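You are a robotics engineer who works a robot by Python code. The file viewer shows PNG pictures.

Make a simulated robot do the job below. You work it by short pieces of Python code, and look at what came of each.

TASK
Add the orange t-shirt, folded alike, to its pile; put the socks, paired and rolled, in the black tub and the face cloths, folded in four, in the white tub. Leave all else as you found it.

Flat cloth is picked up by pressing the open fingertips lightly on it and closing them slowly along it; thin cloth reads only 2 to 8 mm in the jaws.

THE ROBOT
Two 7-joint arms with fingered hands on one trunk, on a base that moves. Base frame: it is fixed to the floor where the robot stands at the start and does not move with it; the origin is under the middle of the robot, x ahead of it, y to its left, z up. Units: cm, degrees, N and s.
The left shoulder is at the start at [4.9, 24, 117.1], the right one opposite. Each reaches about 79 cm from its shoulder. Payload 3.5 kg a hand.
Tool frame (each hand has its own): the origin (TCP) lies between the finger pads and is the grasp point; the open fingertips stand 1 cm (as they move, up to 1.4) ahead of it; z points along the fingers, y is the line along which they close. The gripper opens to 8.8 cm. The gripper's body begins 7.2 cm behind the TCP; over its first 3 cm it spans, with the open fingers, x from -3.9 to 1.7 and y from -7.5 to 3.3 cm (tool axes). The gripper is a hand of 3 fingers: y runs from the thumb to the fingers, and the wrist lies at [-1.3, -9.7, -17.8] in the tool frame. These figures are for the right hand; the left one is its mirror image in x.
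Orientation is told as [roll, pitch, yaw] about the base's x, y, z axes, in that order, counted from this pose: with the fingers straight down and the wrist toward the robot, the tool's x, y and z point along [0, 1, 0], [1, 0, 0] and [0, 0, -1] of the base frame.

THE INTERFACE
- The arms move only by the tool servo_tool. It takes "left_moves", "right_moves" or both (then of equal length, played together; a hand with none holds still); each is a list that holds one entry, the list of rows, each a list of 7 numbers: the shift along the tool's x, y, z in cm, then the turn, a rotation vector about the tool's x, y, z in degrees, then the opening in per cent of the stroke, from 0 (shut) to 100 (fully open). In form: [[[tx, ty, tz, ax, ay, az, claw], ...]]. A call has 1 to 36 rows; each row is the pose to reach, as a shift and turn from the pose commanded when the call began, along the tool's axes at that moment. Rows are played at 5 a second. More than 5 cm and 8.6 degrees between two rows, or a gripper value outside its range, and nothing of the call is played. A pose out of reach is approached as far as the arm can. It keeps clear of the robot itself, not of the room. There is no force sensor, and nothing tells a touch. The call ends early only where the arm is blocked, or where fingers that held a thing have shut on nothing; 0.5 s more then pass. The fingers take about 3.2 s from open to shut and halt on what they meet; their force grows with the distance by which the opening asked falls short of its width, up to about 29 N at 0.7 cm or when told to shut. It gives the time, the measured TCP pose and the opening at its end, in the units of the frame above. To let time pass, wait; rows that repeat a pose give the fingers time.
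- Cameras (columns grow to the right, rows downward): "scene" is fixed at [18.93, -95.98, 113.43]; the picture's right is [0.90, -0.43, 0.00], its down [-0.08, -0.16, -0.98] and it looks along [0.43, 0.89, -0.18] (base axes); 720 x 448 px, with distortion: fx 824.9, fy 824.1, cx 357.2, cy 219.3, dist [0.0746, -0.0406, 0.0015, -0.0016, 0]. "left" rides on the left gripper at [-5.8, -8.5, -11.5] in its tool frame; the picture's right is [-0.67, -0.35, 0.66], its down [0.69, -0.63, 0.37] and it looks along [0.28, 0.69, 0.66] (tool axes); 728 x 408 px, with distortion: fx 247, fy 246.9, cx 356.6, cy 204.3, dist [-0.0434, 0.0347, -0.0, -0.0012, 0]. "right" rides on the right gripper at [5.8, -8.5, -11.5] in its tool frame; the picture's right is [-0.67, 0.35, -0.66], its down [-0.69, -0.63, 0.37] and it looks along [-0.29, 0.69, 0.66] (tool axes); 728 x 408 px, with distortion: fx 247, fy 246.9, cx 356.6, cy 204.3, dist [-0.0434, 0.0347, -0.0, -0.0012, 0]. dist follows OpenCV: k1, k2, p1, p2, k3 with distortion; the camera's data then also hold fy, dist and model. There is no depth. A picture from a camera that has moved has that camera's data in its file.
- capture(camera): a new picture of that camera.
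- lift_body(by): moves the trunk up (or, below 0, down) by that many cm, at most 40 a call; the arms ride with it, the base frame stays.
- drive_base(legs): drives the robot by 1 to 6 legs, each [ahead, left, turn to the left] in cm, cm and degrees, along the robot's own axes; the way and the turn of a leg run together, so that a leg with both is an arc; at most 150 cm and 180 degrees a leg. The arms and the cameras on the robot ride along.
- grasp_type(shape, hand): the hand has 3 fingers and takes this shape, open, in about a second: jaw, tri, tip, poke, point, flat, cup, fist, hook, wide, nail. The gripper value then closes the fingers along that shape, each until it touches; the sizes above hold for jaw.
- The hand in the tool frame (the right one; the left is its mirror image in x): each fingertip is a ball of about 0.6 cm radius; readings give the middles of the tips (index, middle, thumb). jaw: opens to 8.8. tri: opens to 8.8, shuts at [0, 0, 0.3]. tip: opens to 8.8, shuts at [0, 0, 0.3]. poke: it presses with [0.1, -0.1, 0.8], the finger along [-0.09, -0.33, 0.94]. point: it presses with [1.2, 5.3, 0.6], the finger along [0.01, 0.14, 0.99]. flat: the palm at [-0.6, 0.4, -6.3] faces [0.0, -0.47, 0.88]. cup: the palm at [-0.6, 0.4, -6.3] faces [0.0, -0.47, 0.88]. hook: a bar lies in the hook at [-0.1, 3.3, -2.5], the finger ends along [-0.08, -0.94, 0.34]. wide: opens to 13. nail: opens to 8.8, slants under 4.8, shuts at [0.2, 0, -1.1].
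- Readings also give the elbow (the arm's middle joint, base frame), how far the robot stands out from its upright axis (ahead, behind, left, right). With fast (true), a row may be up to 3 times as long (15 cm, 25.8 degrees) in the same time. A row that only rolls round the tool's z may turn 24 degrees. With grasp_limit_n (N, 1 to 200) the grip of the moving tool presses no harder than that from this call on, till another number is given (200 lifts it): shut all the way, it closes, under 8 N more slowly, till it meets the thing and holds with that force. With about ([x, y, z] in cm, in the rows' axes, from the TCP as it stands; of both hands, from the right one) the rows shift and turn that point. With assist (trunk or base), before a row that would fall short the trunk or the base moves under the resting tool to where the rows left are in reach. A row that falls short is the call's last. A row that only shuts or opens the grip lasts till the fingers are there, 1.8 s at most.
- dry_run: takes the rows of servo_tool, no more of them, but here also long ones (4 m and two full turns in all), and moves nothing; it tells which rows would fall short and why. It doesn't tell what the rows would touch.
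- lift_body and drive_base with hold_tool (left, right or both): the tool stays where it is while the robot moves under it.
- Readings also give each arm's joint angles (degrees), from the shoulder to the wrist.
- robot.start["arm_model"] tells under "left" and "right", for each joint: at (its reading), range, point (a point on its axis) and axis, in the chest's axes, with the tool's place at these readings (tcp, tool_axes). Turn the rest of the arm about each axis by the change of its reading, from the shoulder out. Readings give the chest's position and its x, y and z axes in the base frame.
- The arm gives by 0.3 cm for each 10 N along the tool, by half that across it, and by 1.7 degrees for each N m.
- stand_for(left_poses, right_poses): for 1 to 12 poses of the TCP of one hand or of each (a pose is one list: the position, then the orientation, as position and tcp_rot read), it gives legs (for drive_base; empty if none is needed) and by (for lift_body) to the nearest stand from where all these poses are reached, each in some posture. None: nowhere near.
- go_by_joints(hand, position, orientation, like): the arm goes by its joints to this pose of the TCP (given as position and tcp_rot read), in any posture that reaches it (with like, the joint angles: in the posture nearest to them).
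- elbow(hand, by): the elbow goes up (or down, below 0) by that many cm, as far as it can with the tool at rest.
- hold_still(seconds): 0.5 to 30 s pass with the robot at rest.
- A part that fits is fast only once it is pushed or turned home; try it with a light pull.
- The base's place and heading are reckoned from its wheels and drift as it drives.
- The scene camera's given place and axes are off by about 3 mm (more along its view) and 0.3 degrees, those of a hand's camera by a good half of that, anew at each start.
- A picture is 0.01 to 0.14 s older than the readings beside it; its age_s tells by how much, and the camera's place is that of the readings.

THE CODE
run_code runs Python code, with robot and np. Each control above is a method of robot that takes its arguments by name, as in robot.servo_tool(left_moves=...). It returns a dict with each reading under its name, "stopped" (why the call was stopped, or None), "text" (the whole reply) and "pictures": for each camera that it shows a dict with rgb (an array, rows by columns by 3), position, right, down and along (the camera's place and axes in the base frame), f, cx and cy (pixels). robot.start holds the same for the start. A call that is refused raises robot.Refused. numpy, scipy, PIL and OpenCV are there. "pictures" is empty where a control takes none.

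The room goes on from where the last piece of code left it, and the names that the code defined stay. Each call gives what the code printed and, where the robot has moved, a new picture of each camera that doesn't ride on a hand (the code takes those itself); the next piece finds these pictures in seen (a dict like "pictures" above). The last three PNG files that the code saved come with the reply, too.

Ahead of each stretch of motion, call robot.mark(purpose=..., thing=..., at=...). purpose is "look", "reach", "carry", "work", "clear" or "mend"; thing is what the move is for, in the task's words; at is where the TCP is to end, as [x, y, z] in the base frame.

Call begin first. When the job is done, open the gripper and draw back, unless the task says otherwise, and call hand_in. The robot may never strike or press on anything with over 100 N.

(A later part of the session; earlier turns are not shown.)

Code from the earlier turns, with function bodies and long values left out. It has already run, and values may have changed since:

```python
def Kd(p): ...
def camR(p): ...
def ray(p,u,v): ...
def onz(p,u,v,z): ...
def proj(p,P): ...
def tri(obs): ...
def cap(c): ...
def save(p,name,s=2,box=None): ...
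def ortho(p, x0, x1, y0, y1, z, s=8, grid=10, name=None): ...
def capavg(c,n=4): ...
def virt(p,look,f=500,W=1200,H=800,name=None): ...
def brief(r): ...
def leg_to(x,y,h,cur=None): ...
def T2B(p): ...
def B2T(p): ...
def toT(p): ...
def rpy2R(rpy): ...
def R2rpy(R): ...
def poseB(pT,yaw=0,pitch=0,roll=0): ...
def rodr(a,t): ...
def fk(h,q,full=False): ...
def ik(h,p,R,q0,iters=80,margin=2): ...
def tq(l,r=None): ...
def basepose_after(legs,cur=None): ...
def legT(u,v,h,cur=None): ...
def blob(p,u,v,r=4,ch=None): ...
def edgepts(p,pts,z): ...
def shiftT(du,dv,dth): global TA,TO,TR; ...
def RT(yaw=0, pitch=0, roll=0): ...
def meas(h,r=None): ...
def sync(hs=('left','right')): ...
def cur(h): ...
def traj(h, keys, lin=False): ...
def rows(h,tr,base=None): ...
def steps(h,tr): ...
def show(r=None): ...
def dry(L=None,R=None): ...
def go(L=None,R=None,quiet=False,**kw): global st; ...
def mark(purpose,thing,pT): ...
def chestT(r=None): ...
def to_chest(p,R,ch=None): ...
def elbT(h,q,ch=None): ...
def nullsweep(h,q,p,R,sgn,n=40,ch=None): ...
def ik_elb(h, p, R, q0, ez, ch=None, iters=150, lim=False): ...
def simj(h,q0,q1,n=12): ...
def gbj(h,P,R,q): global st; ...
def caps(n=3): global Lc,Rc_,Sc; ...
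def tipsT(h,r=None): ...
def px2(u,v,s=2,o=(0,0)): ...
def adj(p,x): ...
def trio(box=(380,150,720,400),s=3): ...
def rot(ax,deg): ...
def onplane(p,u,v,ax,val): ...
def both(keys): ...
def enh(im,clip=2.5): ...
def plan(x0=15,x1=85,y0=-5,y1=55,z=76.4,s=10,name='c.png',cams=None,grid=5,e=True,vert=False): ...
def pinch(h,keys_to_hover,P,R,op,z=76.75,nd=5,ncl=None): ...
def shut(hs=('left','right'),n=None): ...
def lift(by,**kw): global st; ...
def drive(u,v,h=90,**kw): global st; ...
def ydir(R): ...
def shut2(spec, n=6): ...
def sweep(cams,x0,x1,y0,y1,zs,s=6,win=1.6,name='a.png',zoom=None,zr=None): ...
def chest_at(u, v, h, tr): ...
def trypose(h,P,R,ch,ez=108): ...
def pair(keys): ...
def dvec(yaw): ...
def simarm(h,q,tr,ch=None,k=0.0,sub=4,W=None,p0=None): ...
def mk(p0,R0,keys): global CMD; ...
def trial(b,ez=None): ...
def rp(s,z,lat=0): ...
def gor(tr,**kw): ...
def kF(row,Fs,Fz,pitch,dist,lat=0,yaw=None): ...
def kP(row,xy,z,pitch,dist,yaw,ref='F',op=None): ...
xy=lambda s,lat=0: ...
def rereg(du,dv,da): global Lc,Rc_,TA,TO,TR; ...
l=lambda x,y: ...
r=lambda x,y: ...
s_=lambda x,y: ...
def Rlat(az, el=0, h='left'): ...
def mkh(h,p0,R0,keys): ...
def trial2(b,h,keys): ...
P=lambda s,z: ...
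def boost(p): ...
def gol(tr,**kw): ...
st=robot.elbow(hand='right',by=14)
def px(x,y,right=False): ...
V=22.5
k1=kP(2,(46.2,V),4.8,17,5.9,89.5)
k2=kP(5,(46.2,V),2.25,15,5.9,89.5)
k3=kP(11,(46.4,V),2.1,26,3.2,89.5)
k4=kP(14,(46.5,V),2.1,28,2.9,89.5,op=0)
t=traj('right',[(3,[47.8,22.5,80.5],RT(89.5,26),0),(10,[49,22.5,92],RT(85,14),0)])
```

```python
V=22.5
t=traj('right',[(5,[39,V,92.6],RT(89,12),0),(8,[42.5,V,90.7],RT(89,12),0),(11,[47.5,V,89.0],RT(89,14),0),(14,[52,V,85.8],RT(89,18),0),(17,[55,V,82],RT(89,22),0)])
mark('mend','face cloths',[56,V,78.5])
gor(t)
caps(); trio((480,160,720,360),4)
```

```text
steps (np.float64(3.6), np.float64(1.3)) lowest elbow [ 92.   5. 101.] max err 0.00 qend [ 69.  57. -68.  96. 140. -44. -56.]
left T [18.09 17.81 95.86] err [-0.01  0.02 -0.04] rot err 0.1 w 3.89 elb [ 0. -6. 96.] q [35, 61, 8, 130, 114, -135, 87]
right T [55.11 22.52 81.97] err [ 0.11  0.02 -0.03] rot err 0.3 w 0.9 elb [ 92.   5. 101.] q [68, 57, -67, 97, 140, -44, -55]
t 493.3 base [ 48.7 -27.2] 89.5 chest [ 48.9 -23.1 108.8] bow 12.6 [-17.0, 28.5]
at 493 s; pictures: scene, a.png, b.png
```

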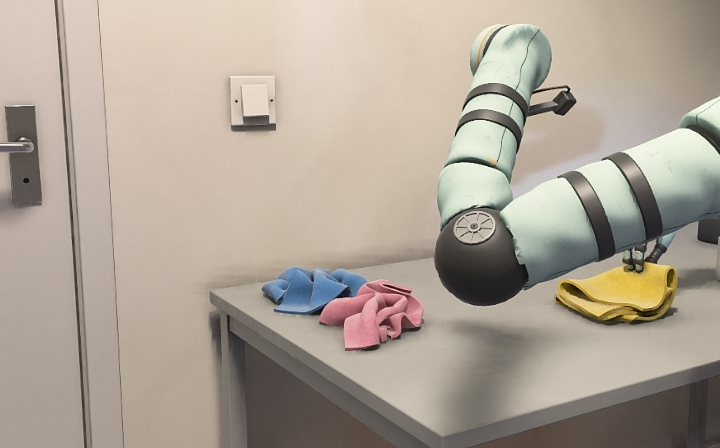

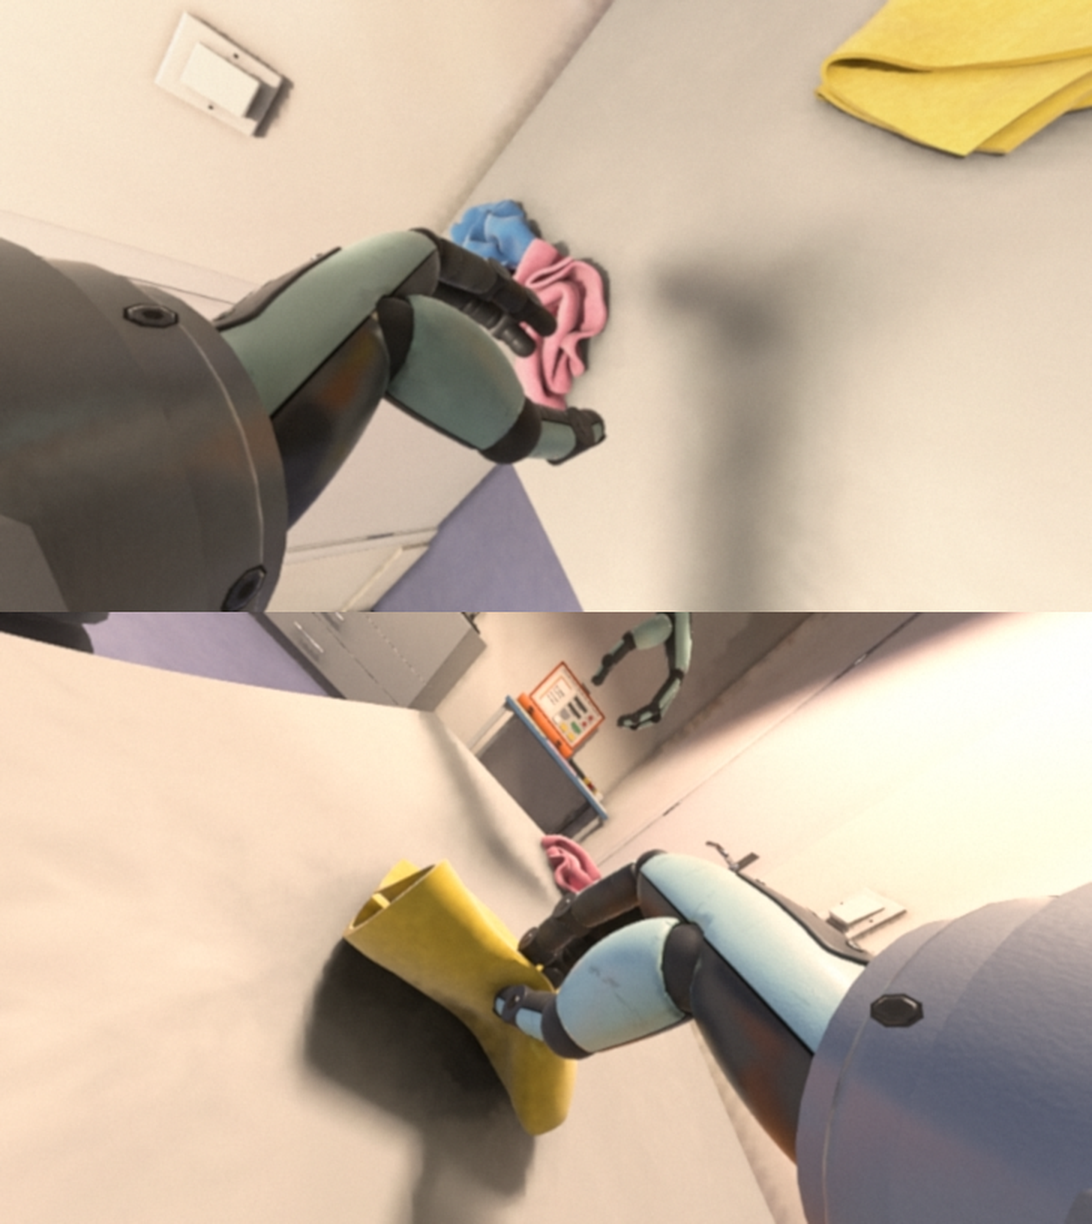

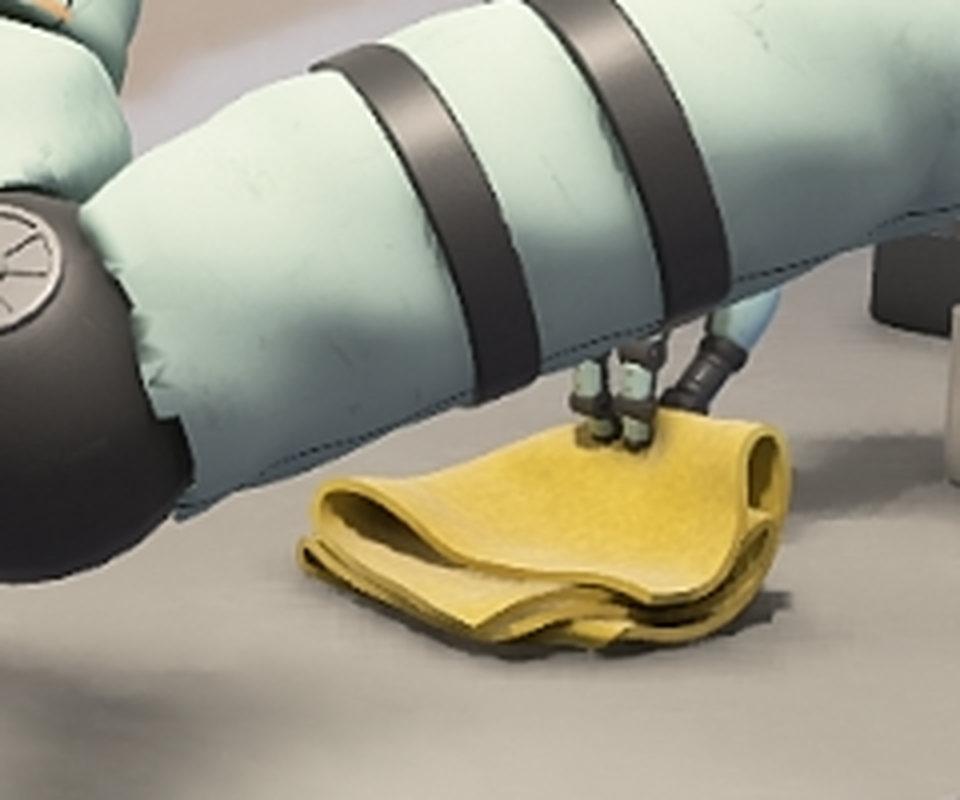

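```python
t=traj('right',[(3,[56.0,V,78.8],RT(89,24),0),(6,[56.6,V,79.0],RT(89,22),32),(10,[58.5,V-2,83],RT(80,12),45),(16,[56,15,89],RT(45,0),45)])
gor(t)
caps(); trio((480,200,720,360),4); plan(30,70,5,40,77.3,s=13)
```

```text
steps (np.float64(1.7), np.float64(6.2)) lowest elbow [92.  4. 98.] max err 0.00 qend [103.  66. -92. 135.  70. -57.  78.]
left T [18.01 17.8  95.83] err [-0.09  0.01 -0.07] rot err 0.1 w 3.89 elb [ 0. -6. 96.] q [34, 60, 8, 130, 113, -135, 86]
right T [55.98 15.02 88.99] err [-0.02  0.02 -0.01] rot err 0.2 w 3.81 elb [ 91.   6. 115.] q [100, 66, -90, 135, 71, -59, 77]
t 497.0 base [ 48.7 -27.2] 89.5 chest [ 48.8 -23.3 109.1] bow 12.3 [-17.0, 28.5]
at 497 s; pictures: scene, a.png, b.png, c.png
```

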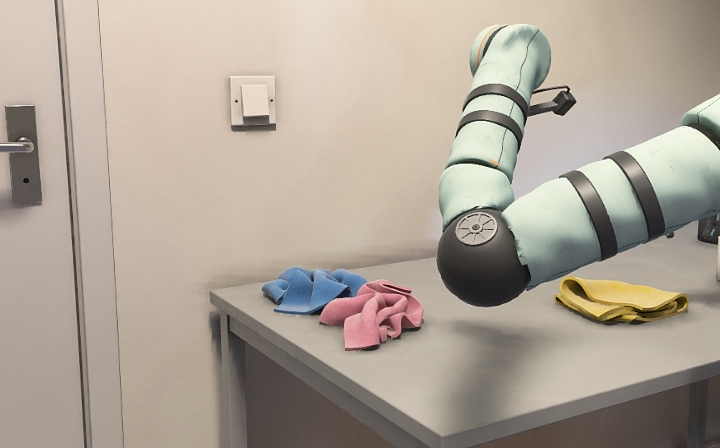

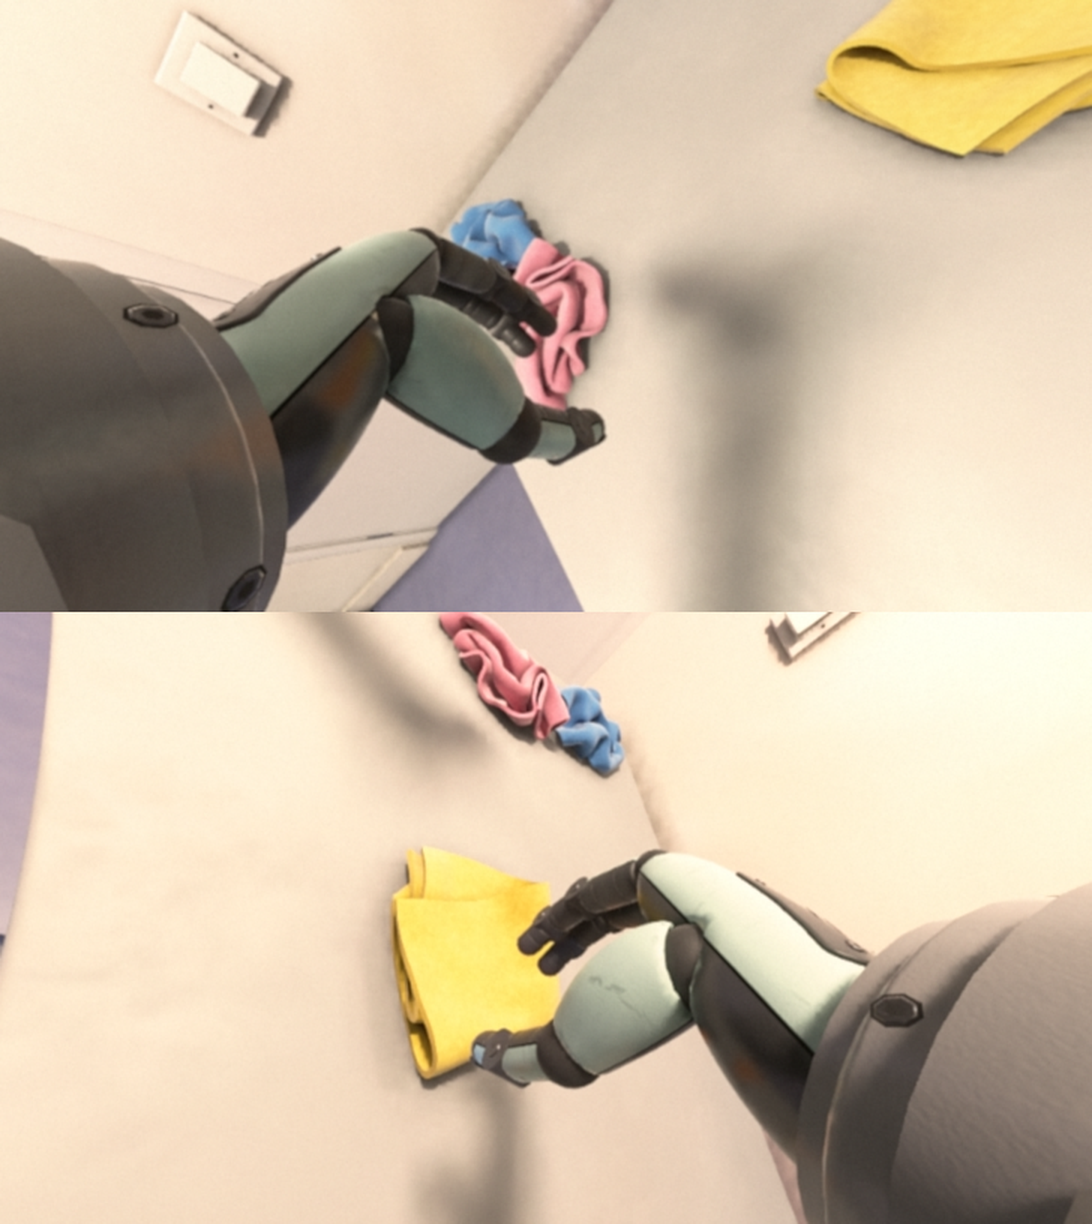

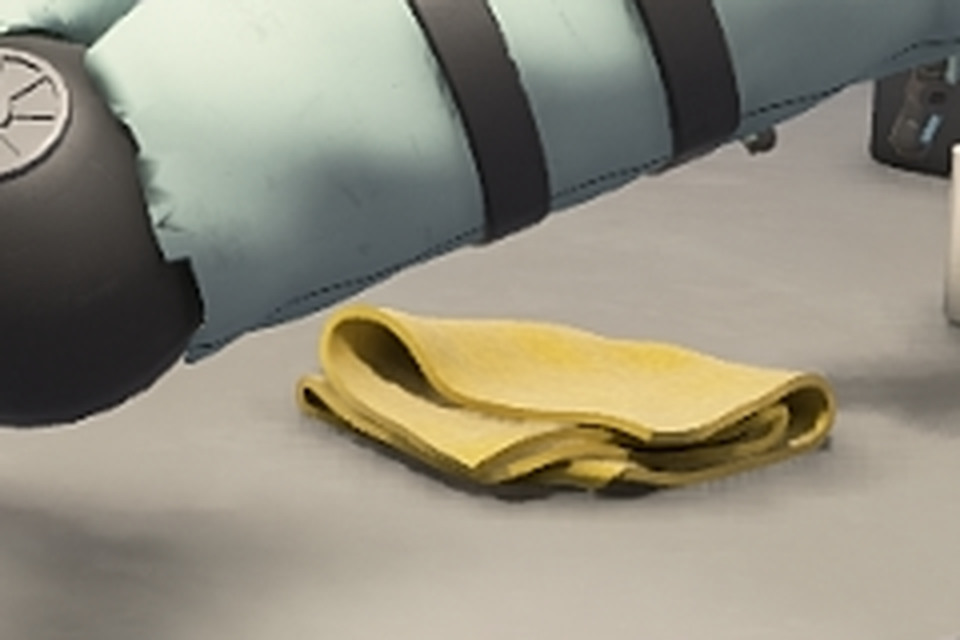

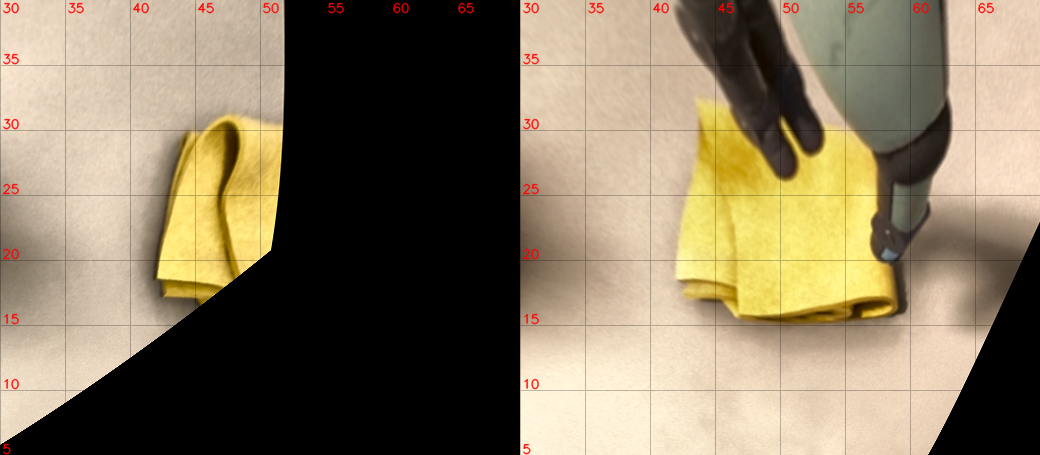

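```python
caps(8)
save(Sc,'a.png',8,(550,270,695,335)); save(Rc_,'b.png',6,(240,140,400,330)); save(Lc,'c.png',5,(530,0,728,120))
```

```text
at 497 s; pictures: a.png, b.png, c.png
```

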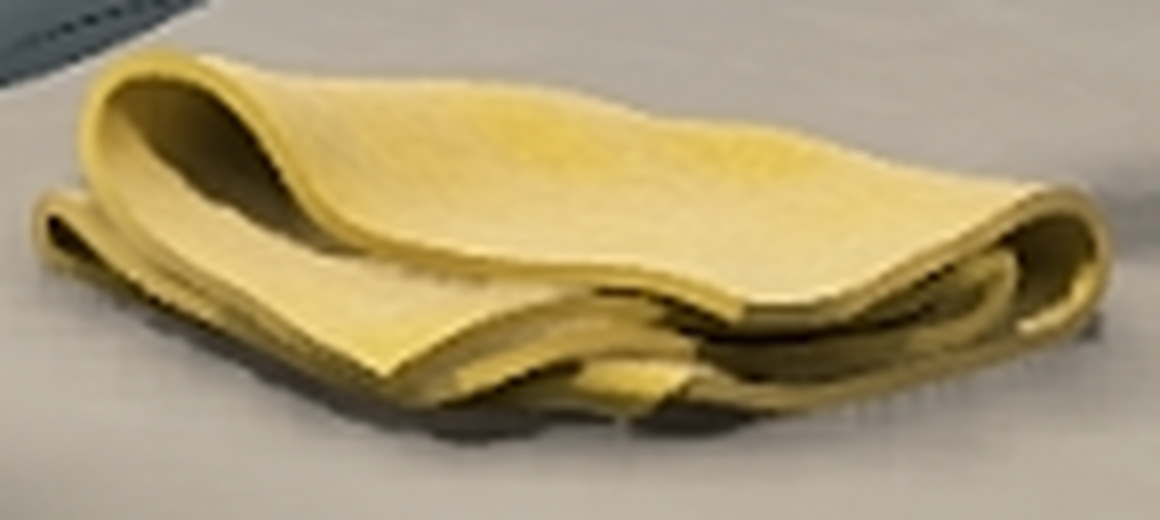

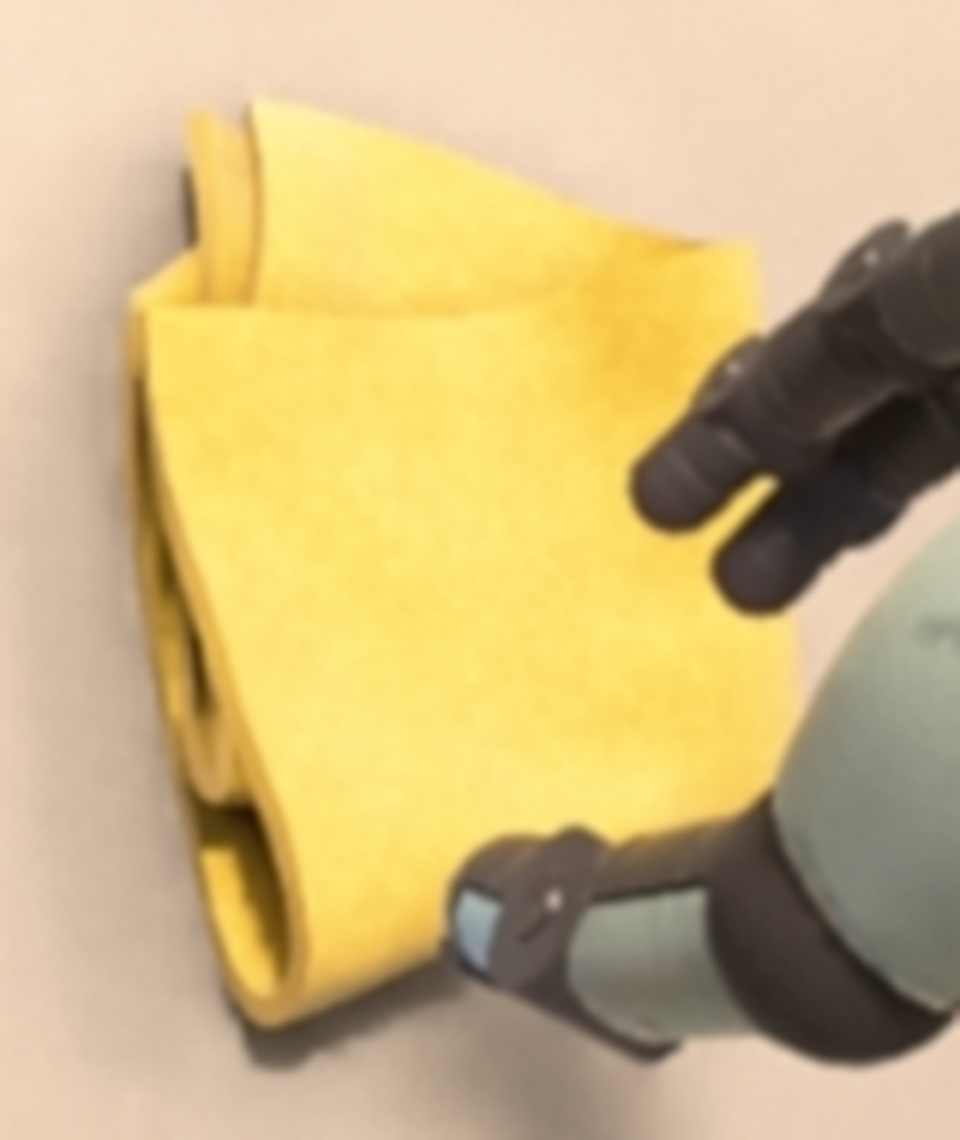

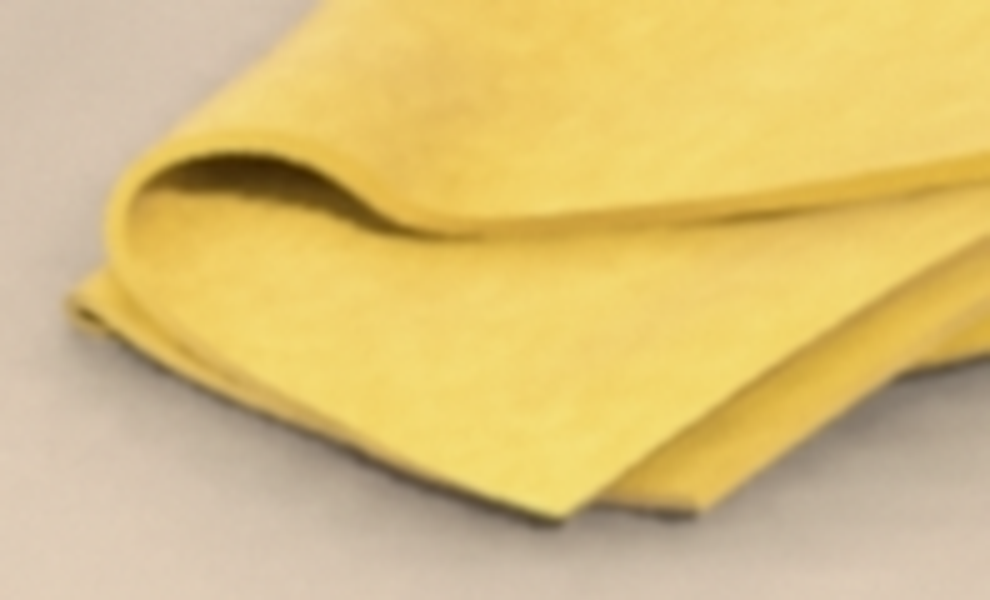

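```python
S_=lambda x,y:(Sc,550+x/8,270+y/8); R_=lambda x,y:(Rc_,240+x/6,140+y/6); L_=lambda x,y:(Lc,530+x/5,y/5)
print('D',tri([S_(745,305),R_(148,312)]))
print('C',tri([S_(385,372),R_(252,100),L_(565,518)]))
print('B',tri([S_(455,392),R_(200,108),L_(702,512)]))
print('A top',tri([S_(690,378),R_(130,300)]))
print('loop',tri([S_(1108,260),R_(265,1025)]))
# D's left edge by left cam x scene cam
def line_tri(pa,pts_b,camb):
    best=None
    for i in range(len(pts_b)-1):
        for f in np.linspace(0,1,30):
            q=np.array(pts_b[i])*(1-f)+np.array(pts_b[i+1])*f
            P,e=tri([pa,camb(*q)])
            if best is None or e.max()<best[1]: best=(P.round(1),round(e.max(),2))
    return best
Dl=[(300,170),(400,215),(470,222),(600,208),(750,185),(900,160),(990,148)]
for p in ((350,232),(480,262),(600,268),(680,278)): print(p,line_tri(S_(*p),Dl,L_))
Dr=[(148,312),(260,312),(400,316),(520,305),(600,270)]
for p in ((600,208),(750,185),(900,160)): print(p,line_tri(L_(*p),Dr,R_))
```

```text
D (array([47.74539992, 15.04677379, 78.65311217]), array([0.19, 0.19]))
C (array([42.18746034, 18.44224885, 77.23388725]), array([0.19, 0.15, 0.12]))
B (array([42.64595919, 17.18417199, 77.2075727 ]), array([0.22, 0.26, 0.08]))
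A top (array([46.87546555, 15.42400318, 77.27257594]), array([0.16, 0.16]))
loop (array([59.16300304, 15.98822755, 77.56701911]), array([0.16, 0.16]))
(350, 232) (array([46.7, 23.3, 78. ]), np.float64(0.0))
(480, 262) (array([47.5, 20.8, 77.9]), np.float64(0.0))
(600, 268) (array([47.9, 18.5, 78.3]), np.float64(0.17))
(680, 278) (array([48.9, 18.3, 77.8]), np.float64(0.82))
(600, 208) (array([46.8, 22. , 78.2]), np.float64(0.02))
(750, 185) (array([47.1, 20.4, 78.3]), np.float64(0.02))
(900, 160) (array([47.3, 19.2, 78.6]), np.float64(0.02))
at 497 s; pictures: none, as the robot has not moved
```

```python
F=(43.0,20.2)
k0=kP(7,F,6.5,0,7.2,80)
k1=kP(11,F,1.7,-3.5,7.2,80)
k2=kP(19,F,1.7,-8,3.3,80)
t=traj('right',[k0,k1],lin=False)
mark('mend','face cloths',k2[1])
gor(t)
print(tipsT('right').round(1))
t=traj('right',[(8,)+k2[1:]],lin=True)
caps(); save(Sc,'c.png',6,(545,240,705,335))
go(None,t)
print(tipsT('right').round(1))
caps(); trio((545,240,705,335),6)
```

```text
steps (np.float64(2.5), np.float64(5.0)) lowest elbow [ 80.  12. 108.] max err 0.00 qend [ 94.  39. -96.  98.  95. -38.   9.]
left T [18.02 17.8  95.85] err [-0.08  0.01 -0.05] rot err 0.0 w 3.89 elb [ 0. -6. 96.] q [35, 61, 8, 130, 114, -135, 87]
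right T [46.48 19.61 78.08] err [-0.04  0.03  0.01] rot err 0.4 w 6.05 elb [ 81.  12. 108.] q [95, 40, -95, 100, 94, -38, 10]
t 499.6 base [ 48.7 -27.2] 89.5 chest [ 48.8 -23.1 108.9] bow 12.5 [-17.0, 28.5]
[[42.9 19.7 77.6]
 [43.1 21.2 77.6]
 [50.2 19.  78. ]]
left T [18.04 17.78 95.85] err [-0.06 -0.01 -0.05] rot err 0.0 w 3.89 elb [ 0. -6. 96.] q [35, 61, 8, 130, 114, -135, 87]
right T [44.61 19.9  78.07] err [ 0.04 -0.02 -0.01] rot err 0.3 w 2.07 elb [ 77.  13. 109.] q [98, 34, -96, 95, 99, -43, 12]
t 501.6 base [ 48.7 -27.2] 89.5 chest [ 48.8 -23.1 108.9] bow 12.5 [-17.0, 28.5]
[[43.1 19.7 77.5]
 [43.3 21.1 77.6]
 [46.  19.6 78. ]]
at 502 s; pictures: scene, c.png, a.png, b.png
```

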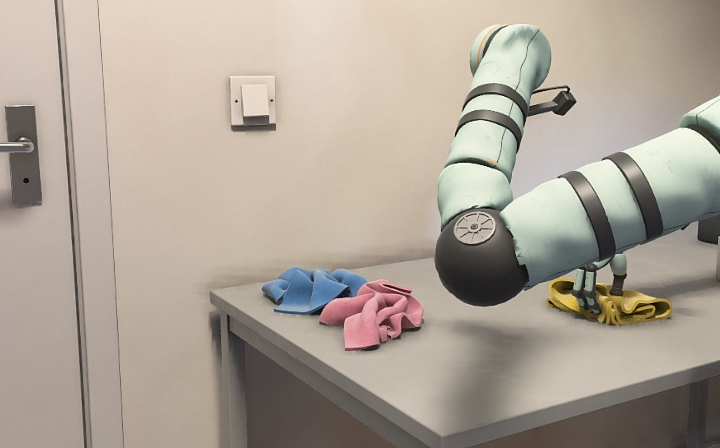

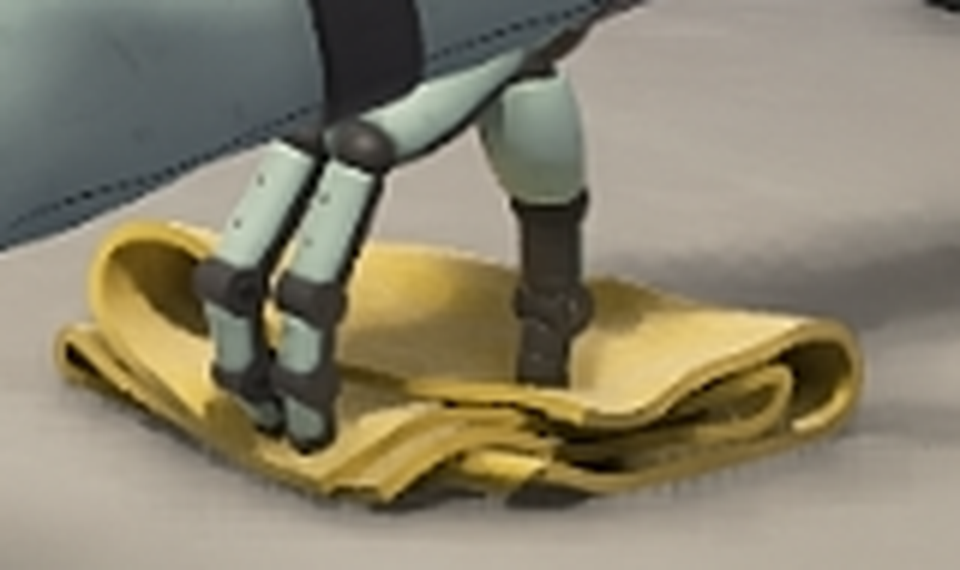

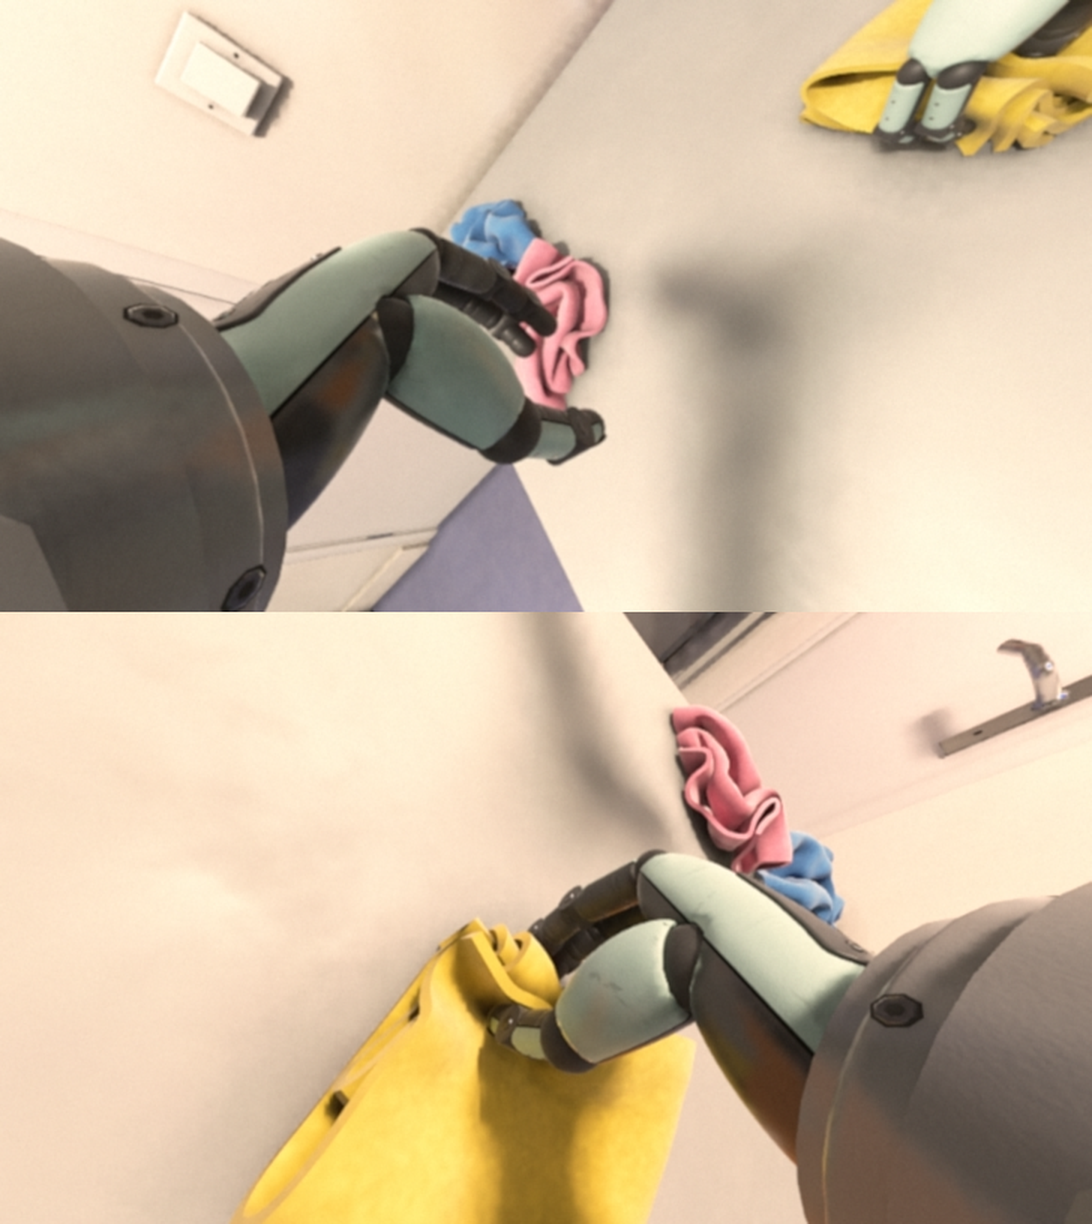

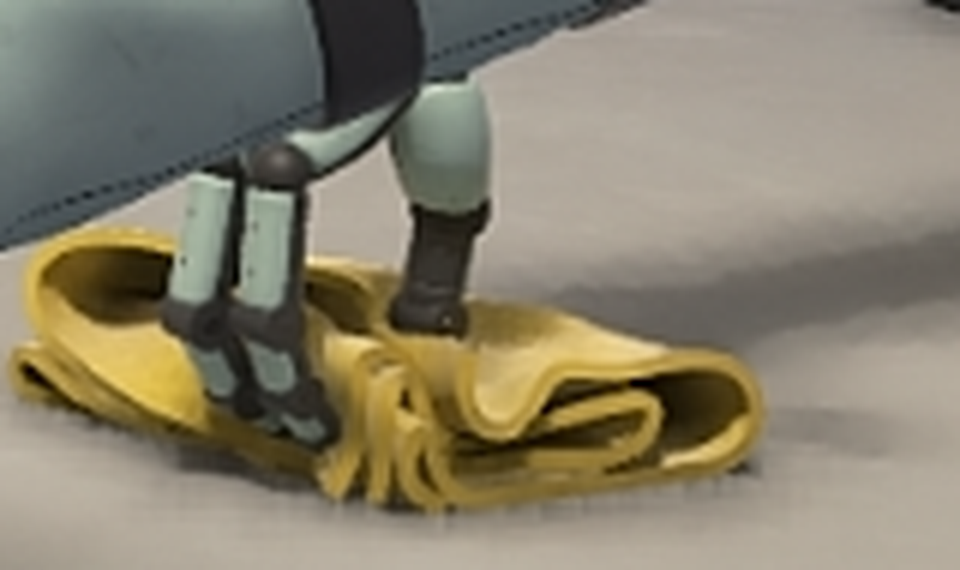

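```python
k1=kP(6,F,1.7,-3.5,7.6,80)
t=traj('right',[k1],lin=True)
go(None,t,quiet=True)
t=traj('right',[(3,k1[1]+[0,-0.5,4],RT(78,0),70),(13,[48,11.5,85],RT(10,12),35)])
gor(t)
caps(); trio((545,240,705,335),6); plan(30,70,5,40,77.6,s=13)
```

```text
steps (np.float64(1.6), np.float64(6.9)) lowest elbow [ 76.  12. 105.] max err 0.00 qend [  92.   31.  -89.  135.   74. -128.  159.]
left T [18.   17.8  95.82] err [-0.1   0.   -0.08] rot err 0.1 w 3.89 elb [ 0. -6. 96.] q [35, 61, 8, 130, 113, -135, 87]
right T [47.97 11.49 85.  ] err [-0.03 -0.01  0.  ] rot err 0.2 w 2.88 elb [ 76.  12. 105.] q [91, 31, -89, 136, 74, -130, 159]
t 506.7 base [ 48.7 -27.2] 89.5 chest [ 48.8 -23.2 108.9] bow 12.4 [-17.0, 28.5]
at 507 s; pictures: scene, a.png, b.png, c.png
```

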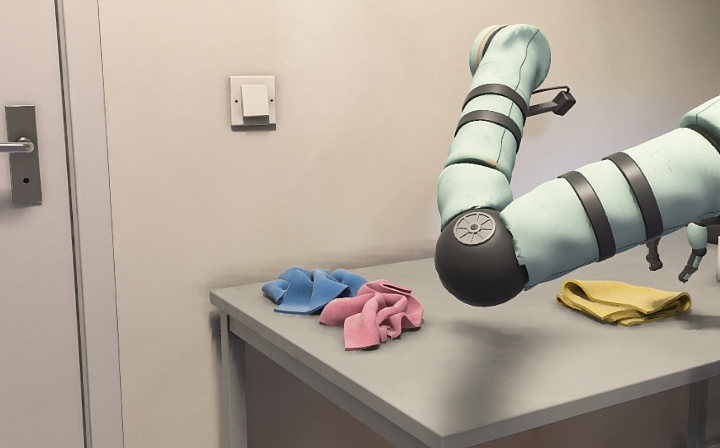

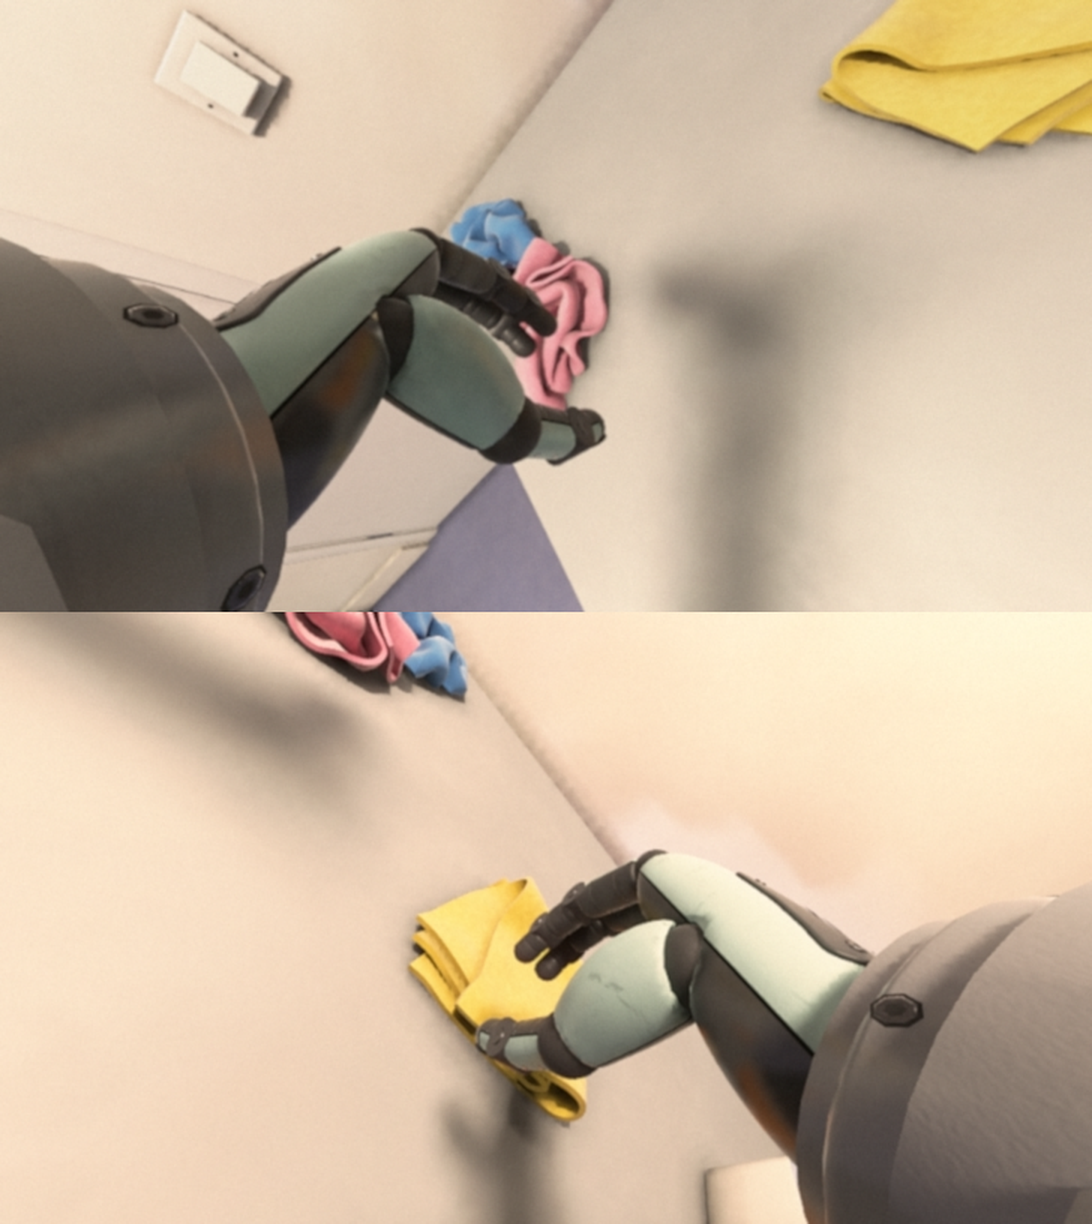

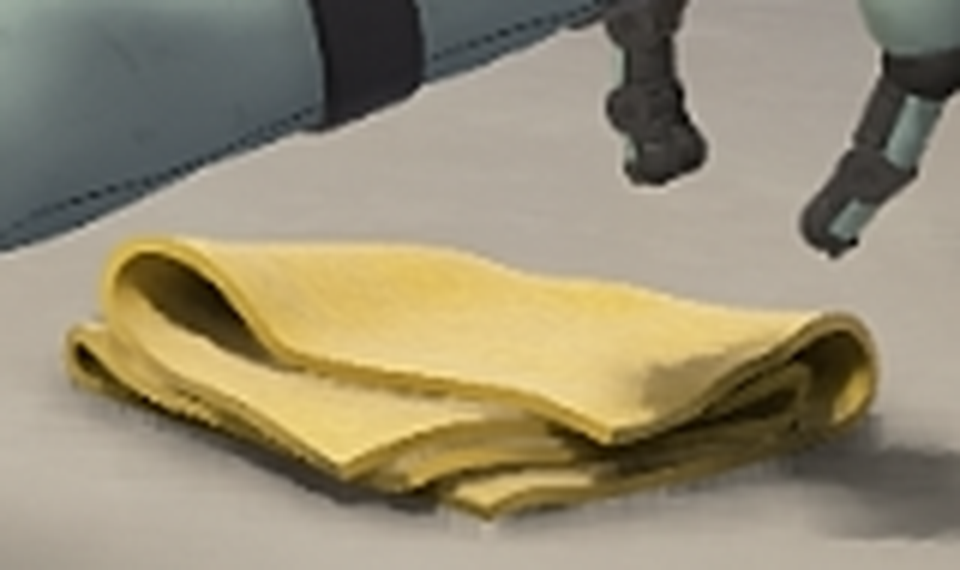

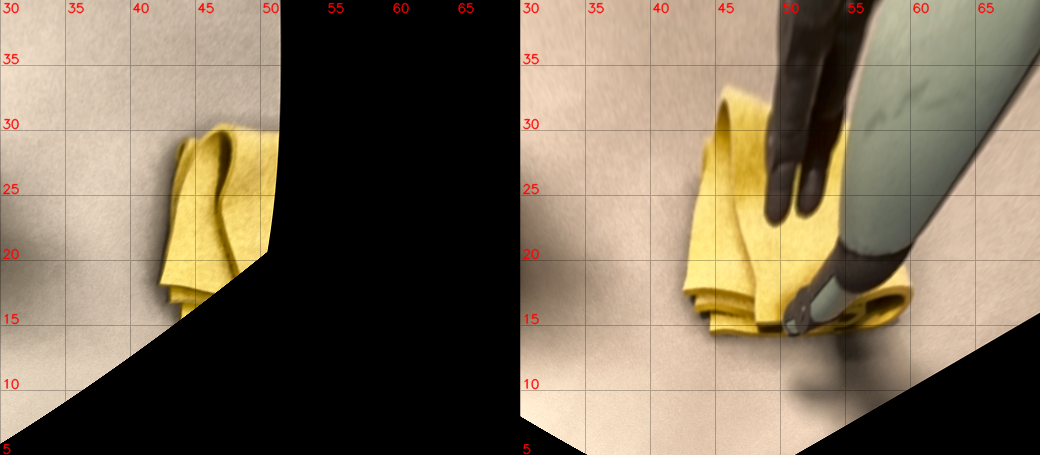

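```python
caps(8)
save(Sc,'a.png',8,(550,270,700,335)); save(Rc_,'b.png',6,(250,160,410,350))
```

```text
at 507 s; pictures: a.png, b.png
```

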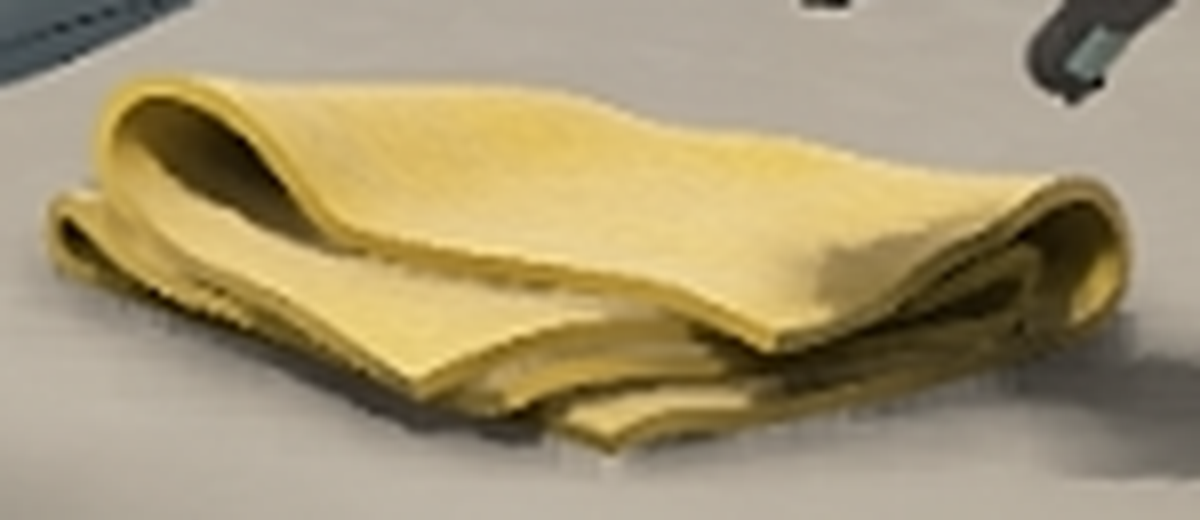

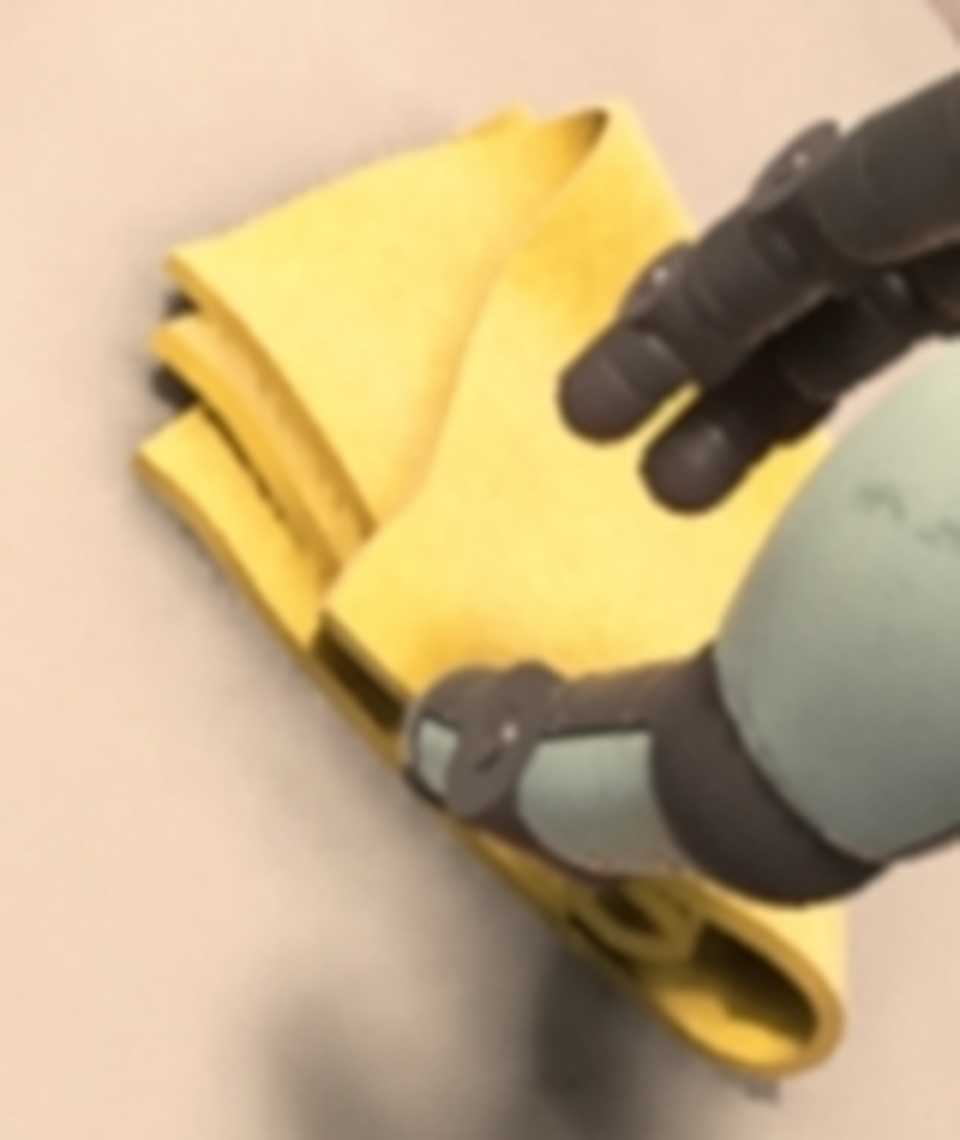

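```python
S_=lambda x,y:(Sc,550+x/8,270+y/8); R_=lambda x,y:(Rc_,250+x/6,160+y/6)
print('D',tri([S_(775,340),R_(325,610)]))
print('C',tri([S_(420,388),R_(168,262)]))
print('B',tri([S_(500,405),R_(155,342)]))
print('A',tri([S_(612,442),R_(135,460)]))
print('loop',tri([S_(1130,260),R_(838,1030)]))
print('C edge',line_tri(R_(372,528),[(420,388),(480,355),(560,328),(640,318),(700,330),(740,360)],S_))
print('B edge',line_tri(R_(335,575),[(500,405),(560,375),(640,368),(720,372),(800,380)],S_))
print('A edge',line_tri(R_(310,665),[(612,442),(680,420),(760,415),(850,395)],S_))
print('D edge',line_tri(R_(410,700),[(775,342),(820,340),(870,318),(920,285)],S_))
```

```text
D (array([48.19776534, 14.62736355, 77.98407864]), array([0.12, 0.12]))
C (array([42.69426277, 17.88991912, 77.0284562 ]), array([0.1, 0.1]))
B (array([43.57190686, 16.7570939 , 76.8435062 ]), array([0.06, 0.06]))
A (array([44.79510013, 15.2615782 , 76.3851774 ]), array([0.1, 0.1]))
loop (array([60.4512304 , 16.92674999, 77.36786696]), array([0.58, 0.58]))
C edge (array([48. , 16.9, 77.7]), np.float64(0.0))
B edge (array([48.2, 16.5, 76.8]), np.float64(0.01))
A edge (array([49. , 15.5, 76.1]), np.float64(0.0))
D edge (array([50.3, 15.4, 77.4]), np.float64(0.0))
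at 507 s; pictures: none, as the robot has not moved
```

```python
Y=14
k0=kP(4,(48.9,16.2),5.0,24,4.0,Y)
k1=kP(7,(48.9,16.6),2.75,24,4.0,Y)
k2=kP(11,(48.9,16.7),2.3,28,2.3,Y)
k3=kP(14,(48.9,16.7),2.35,28,1.5,Y,op=0)
t=traj('right',[k0,k1,k2,k3,(15,None,None,0)],lin=True)
o=simarm('right',st['right_joint angles'],t)
for x in o[::3]: print(x[0].round(0),x[1].round(0),round(x[2],2),x[3].round(0))
q=dry(None,t)
if 'every row is in reach' in q['text']:
    go(None,t,grasp_limit_n=12); print(tipsT('right').round(1))
    caps(); trio((545,240,705,335),6)
```

```text
[  88.   32.  -91.  135.   65. -127.  156.] [ 77.  12. 104.] 0.0 [52. -1. 98.]
[  85.   33. -102.  131.   42. -120.  153.] [ 79.  11. 102.] 0.0 [54. -1. 93.]
[  84.   32. -105.  128.   38. -117.  154.] [ 79.  11. 101.] 0.0 [54. -1. 90.]
[  83.   32. -106.  126.   35. -118.  155.] [ 78.  11. 101.] 0.0 [55. -1. 89.]
[  84.   31. -106.  126.   34. -117.  155.] [ 78.  11. 101.] 0.0 [54. -0. 89.]
right (np.float64(1.4), np.float64(3.2)) 15
every row is in reach
right fingertips at the last pose, as now bent (base frame): [[112.3, -6.1, 78.7], [113.6, -5.7, 78.9], [113.8, -9.6, 76.8]]
left T [18.02 17.79 95.84] err [-0.08  0.   -0.06] rot err 0.0 w 3.89 elb [ 0. -6. 96.] q [35, 61, 8, 130, 114, -135, 87]
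right T [49.1  15.9  78.11] err [ 0.   -0.03 -0.  ] rot err 0.3 w 0.0 elb [80. 10. 98.] q [78, 33, -101, 126, 31, -117, 148]
t 510.1 base [ 48.7 -27.2] 89.5 chest [ 48.8 -23.2 108.8] bow 12.5 [-17.0, 28.5]
[[48.5 15.9 77.8]
 [50.  16.6 77.8]
 [49.3 15.4 77.4]]
at 510 s; pictures: scene, a.png, b.png
```

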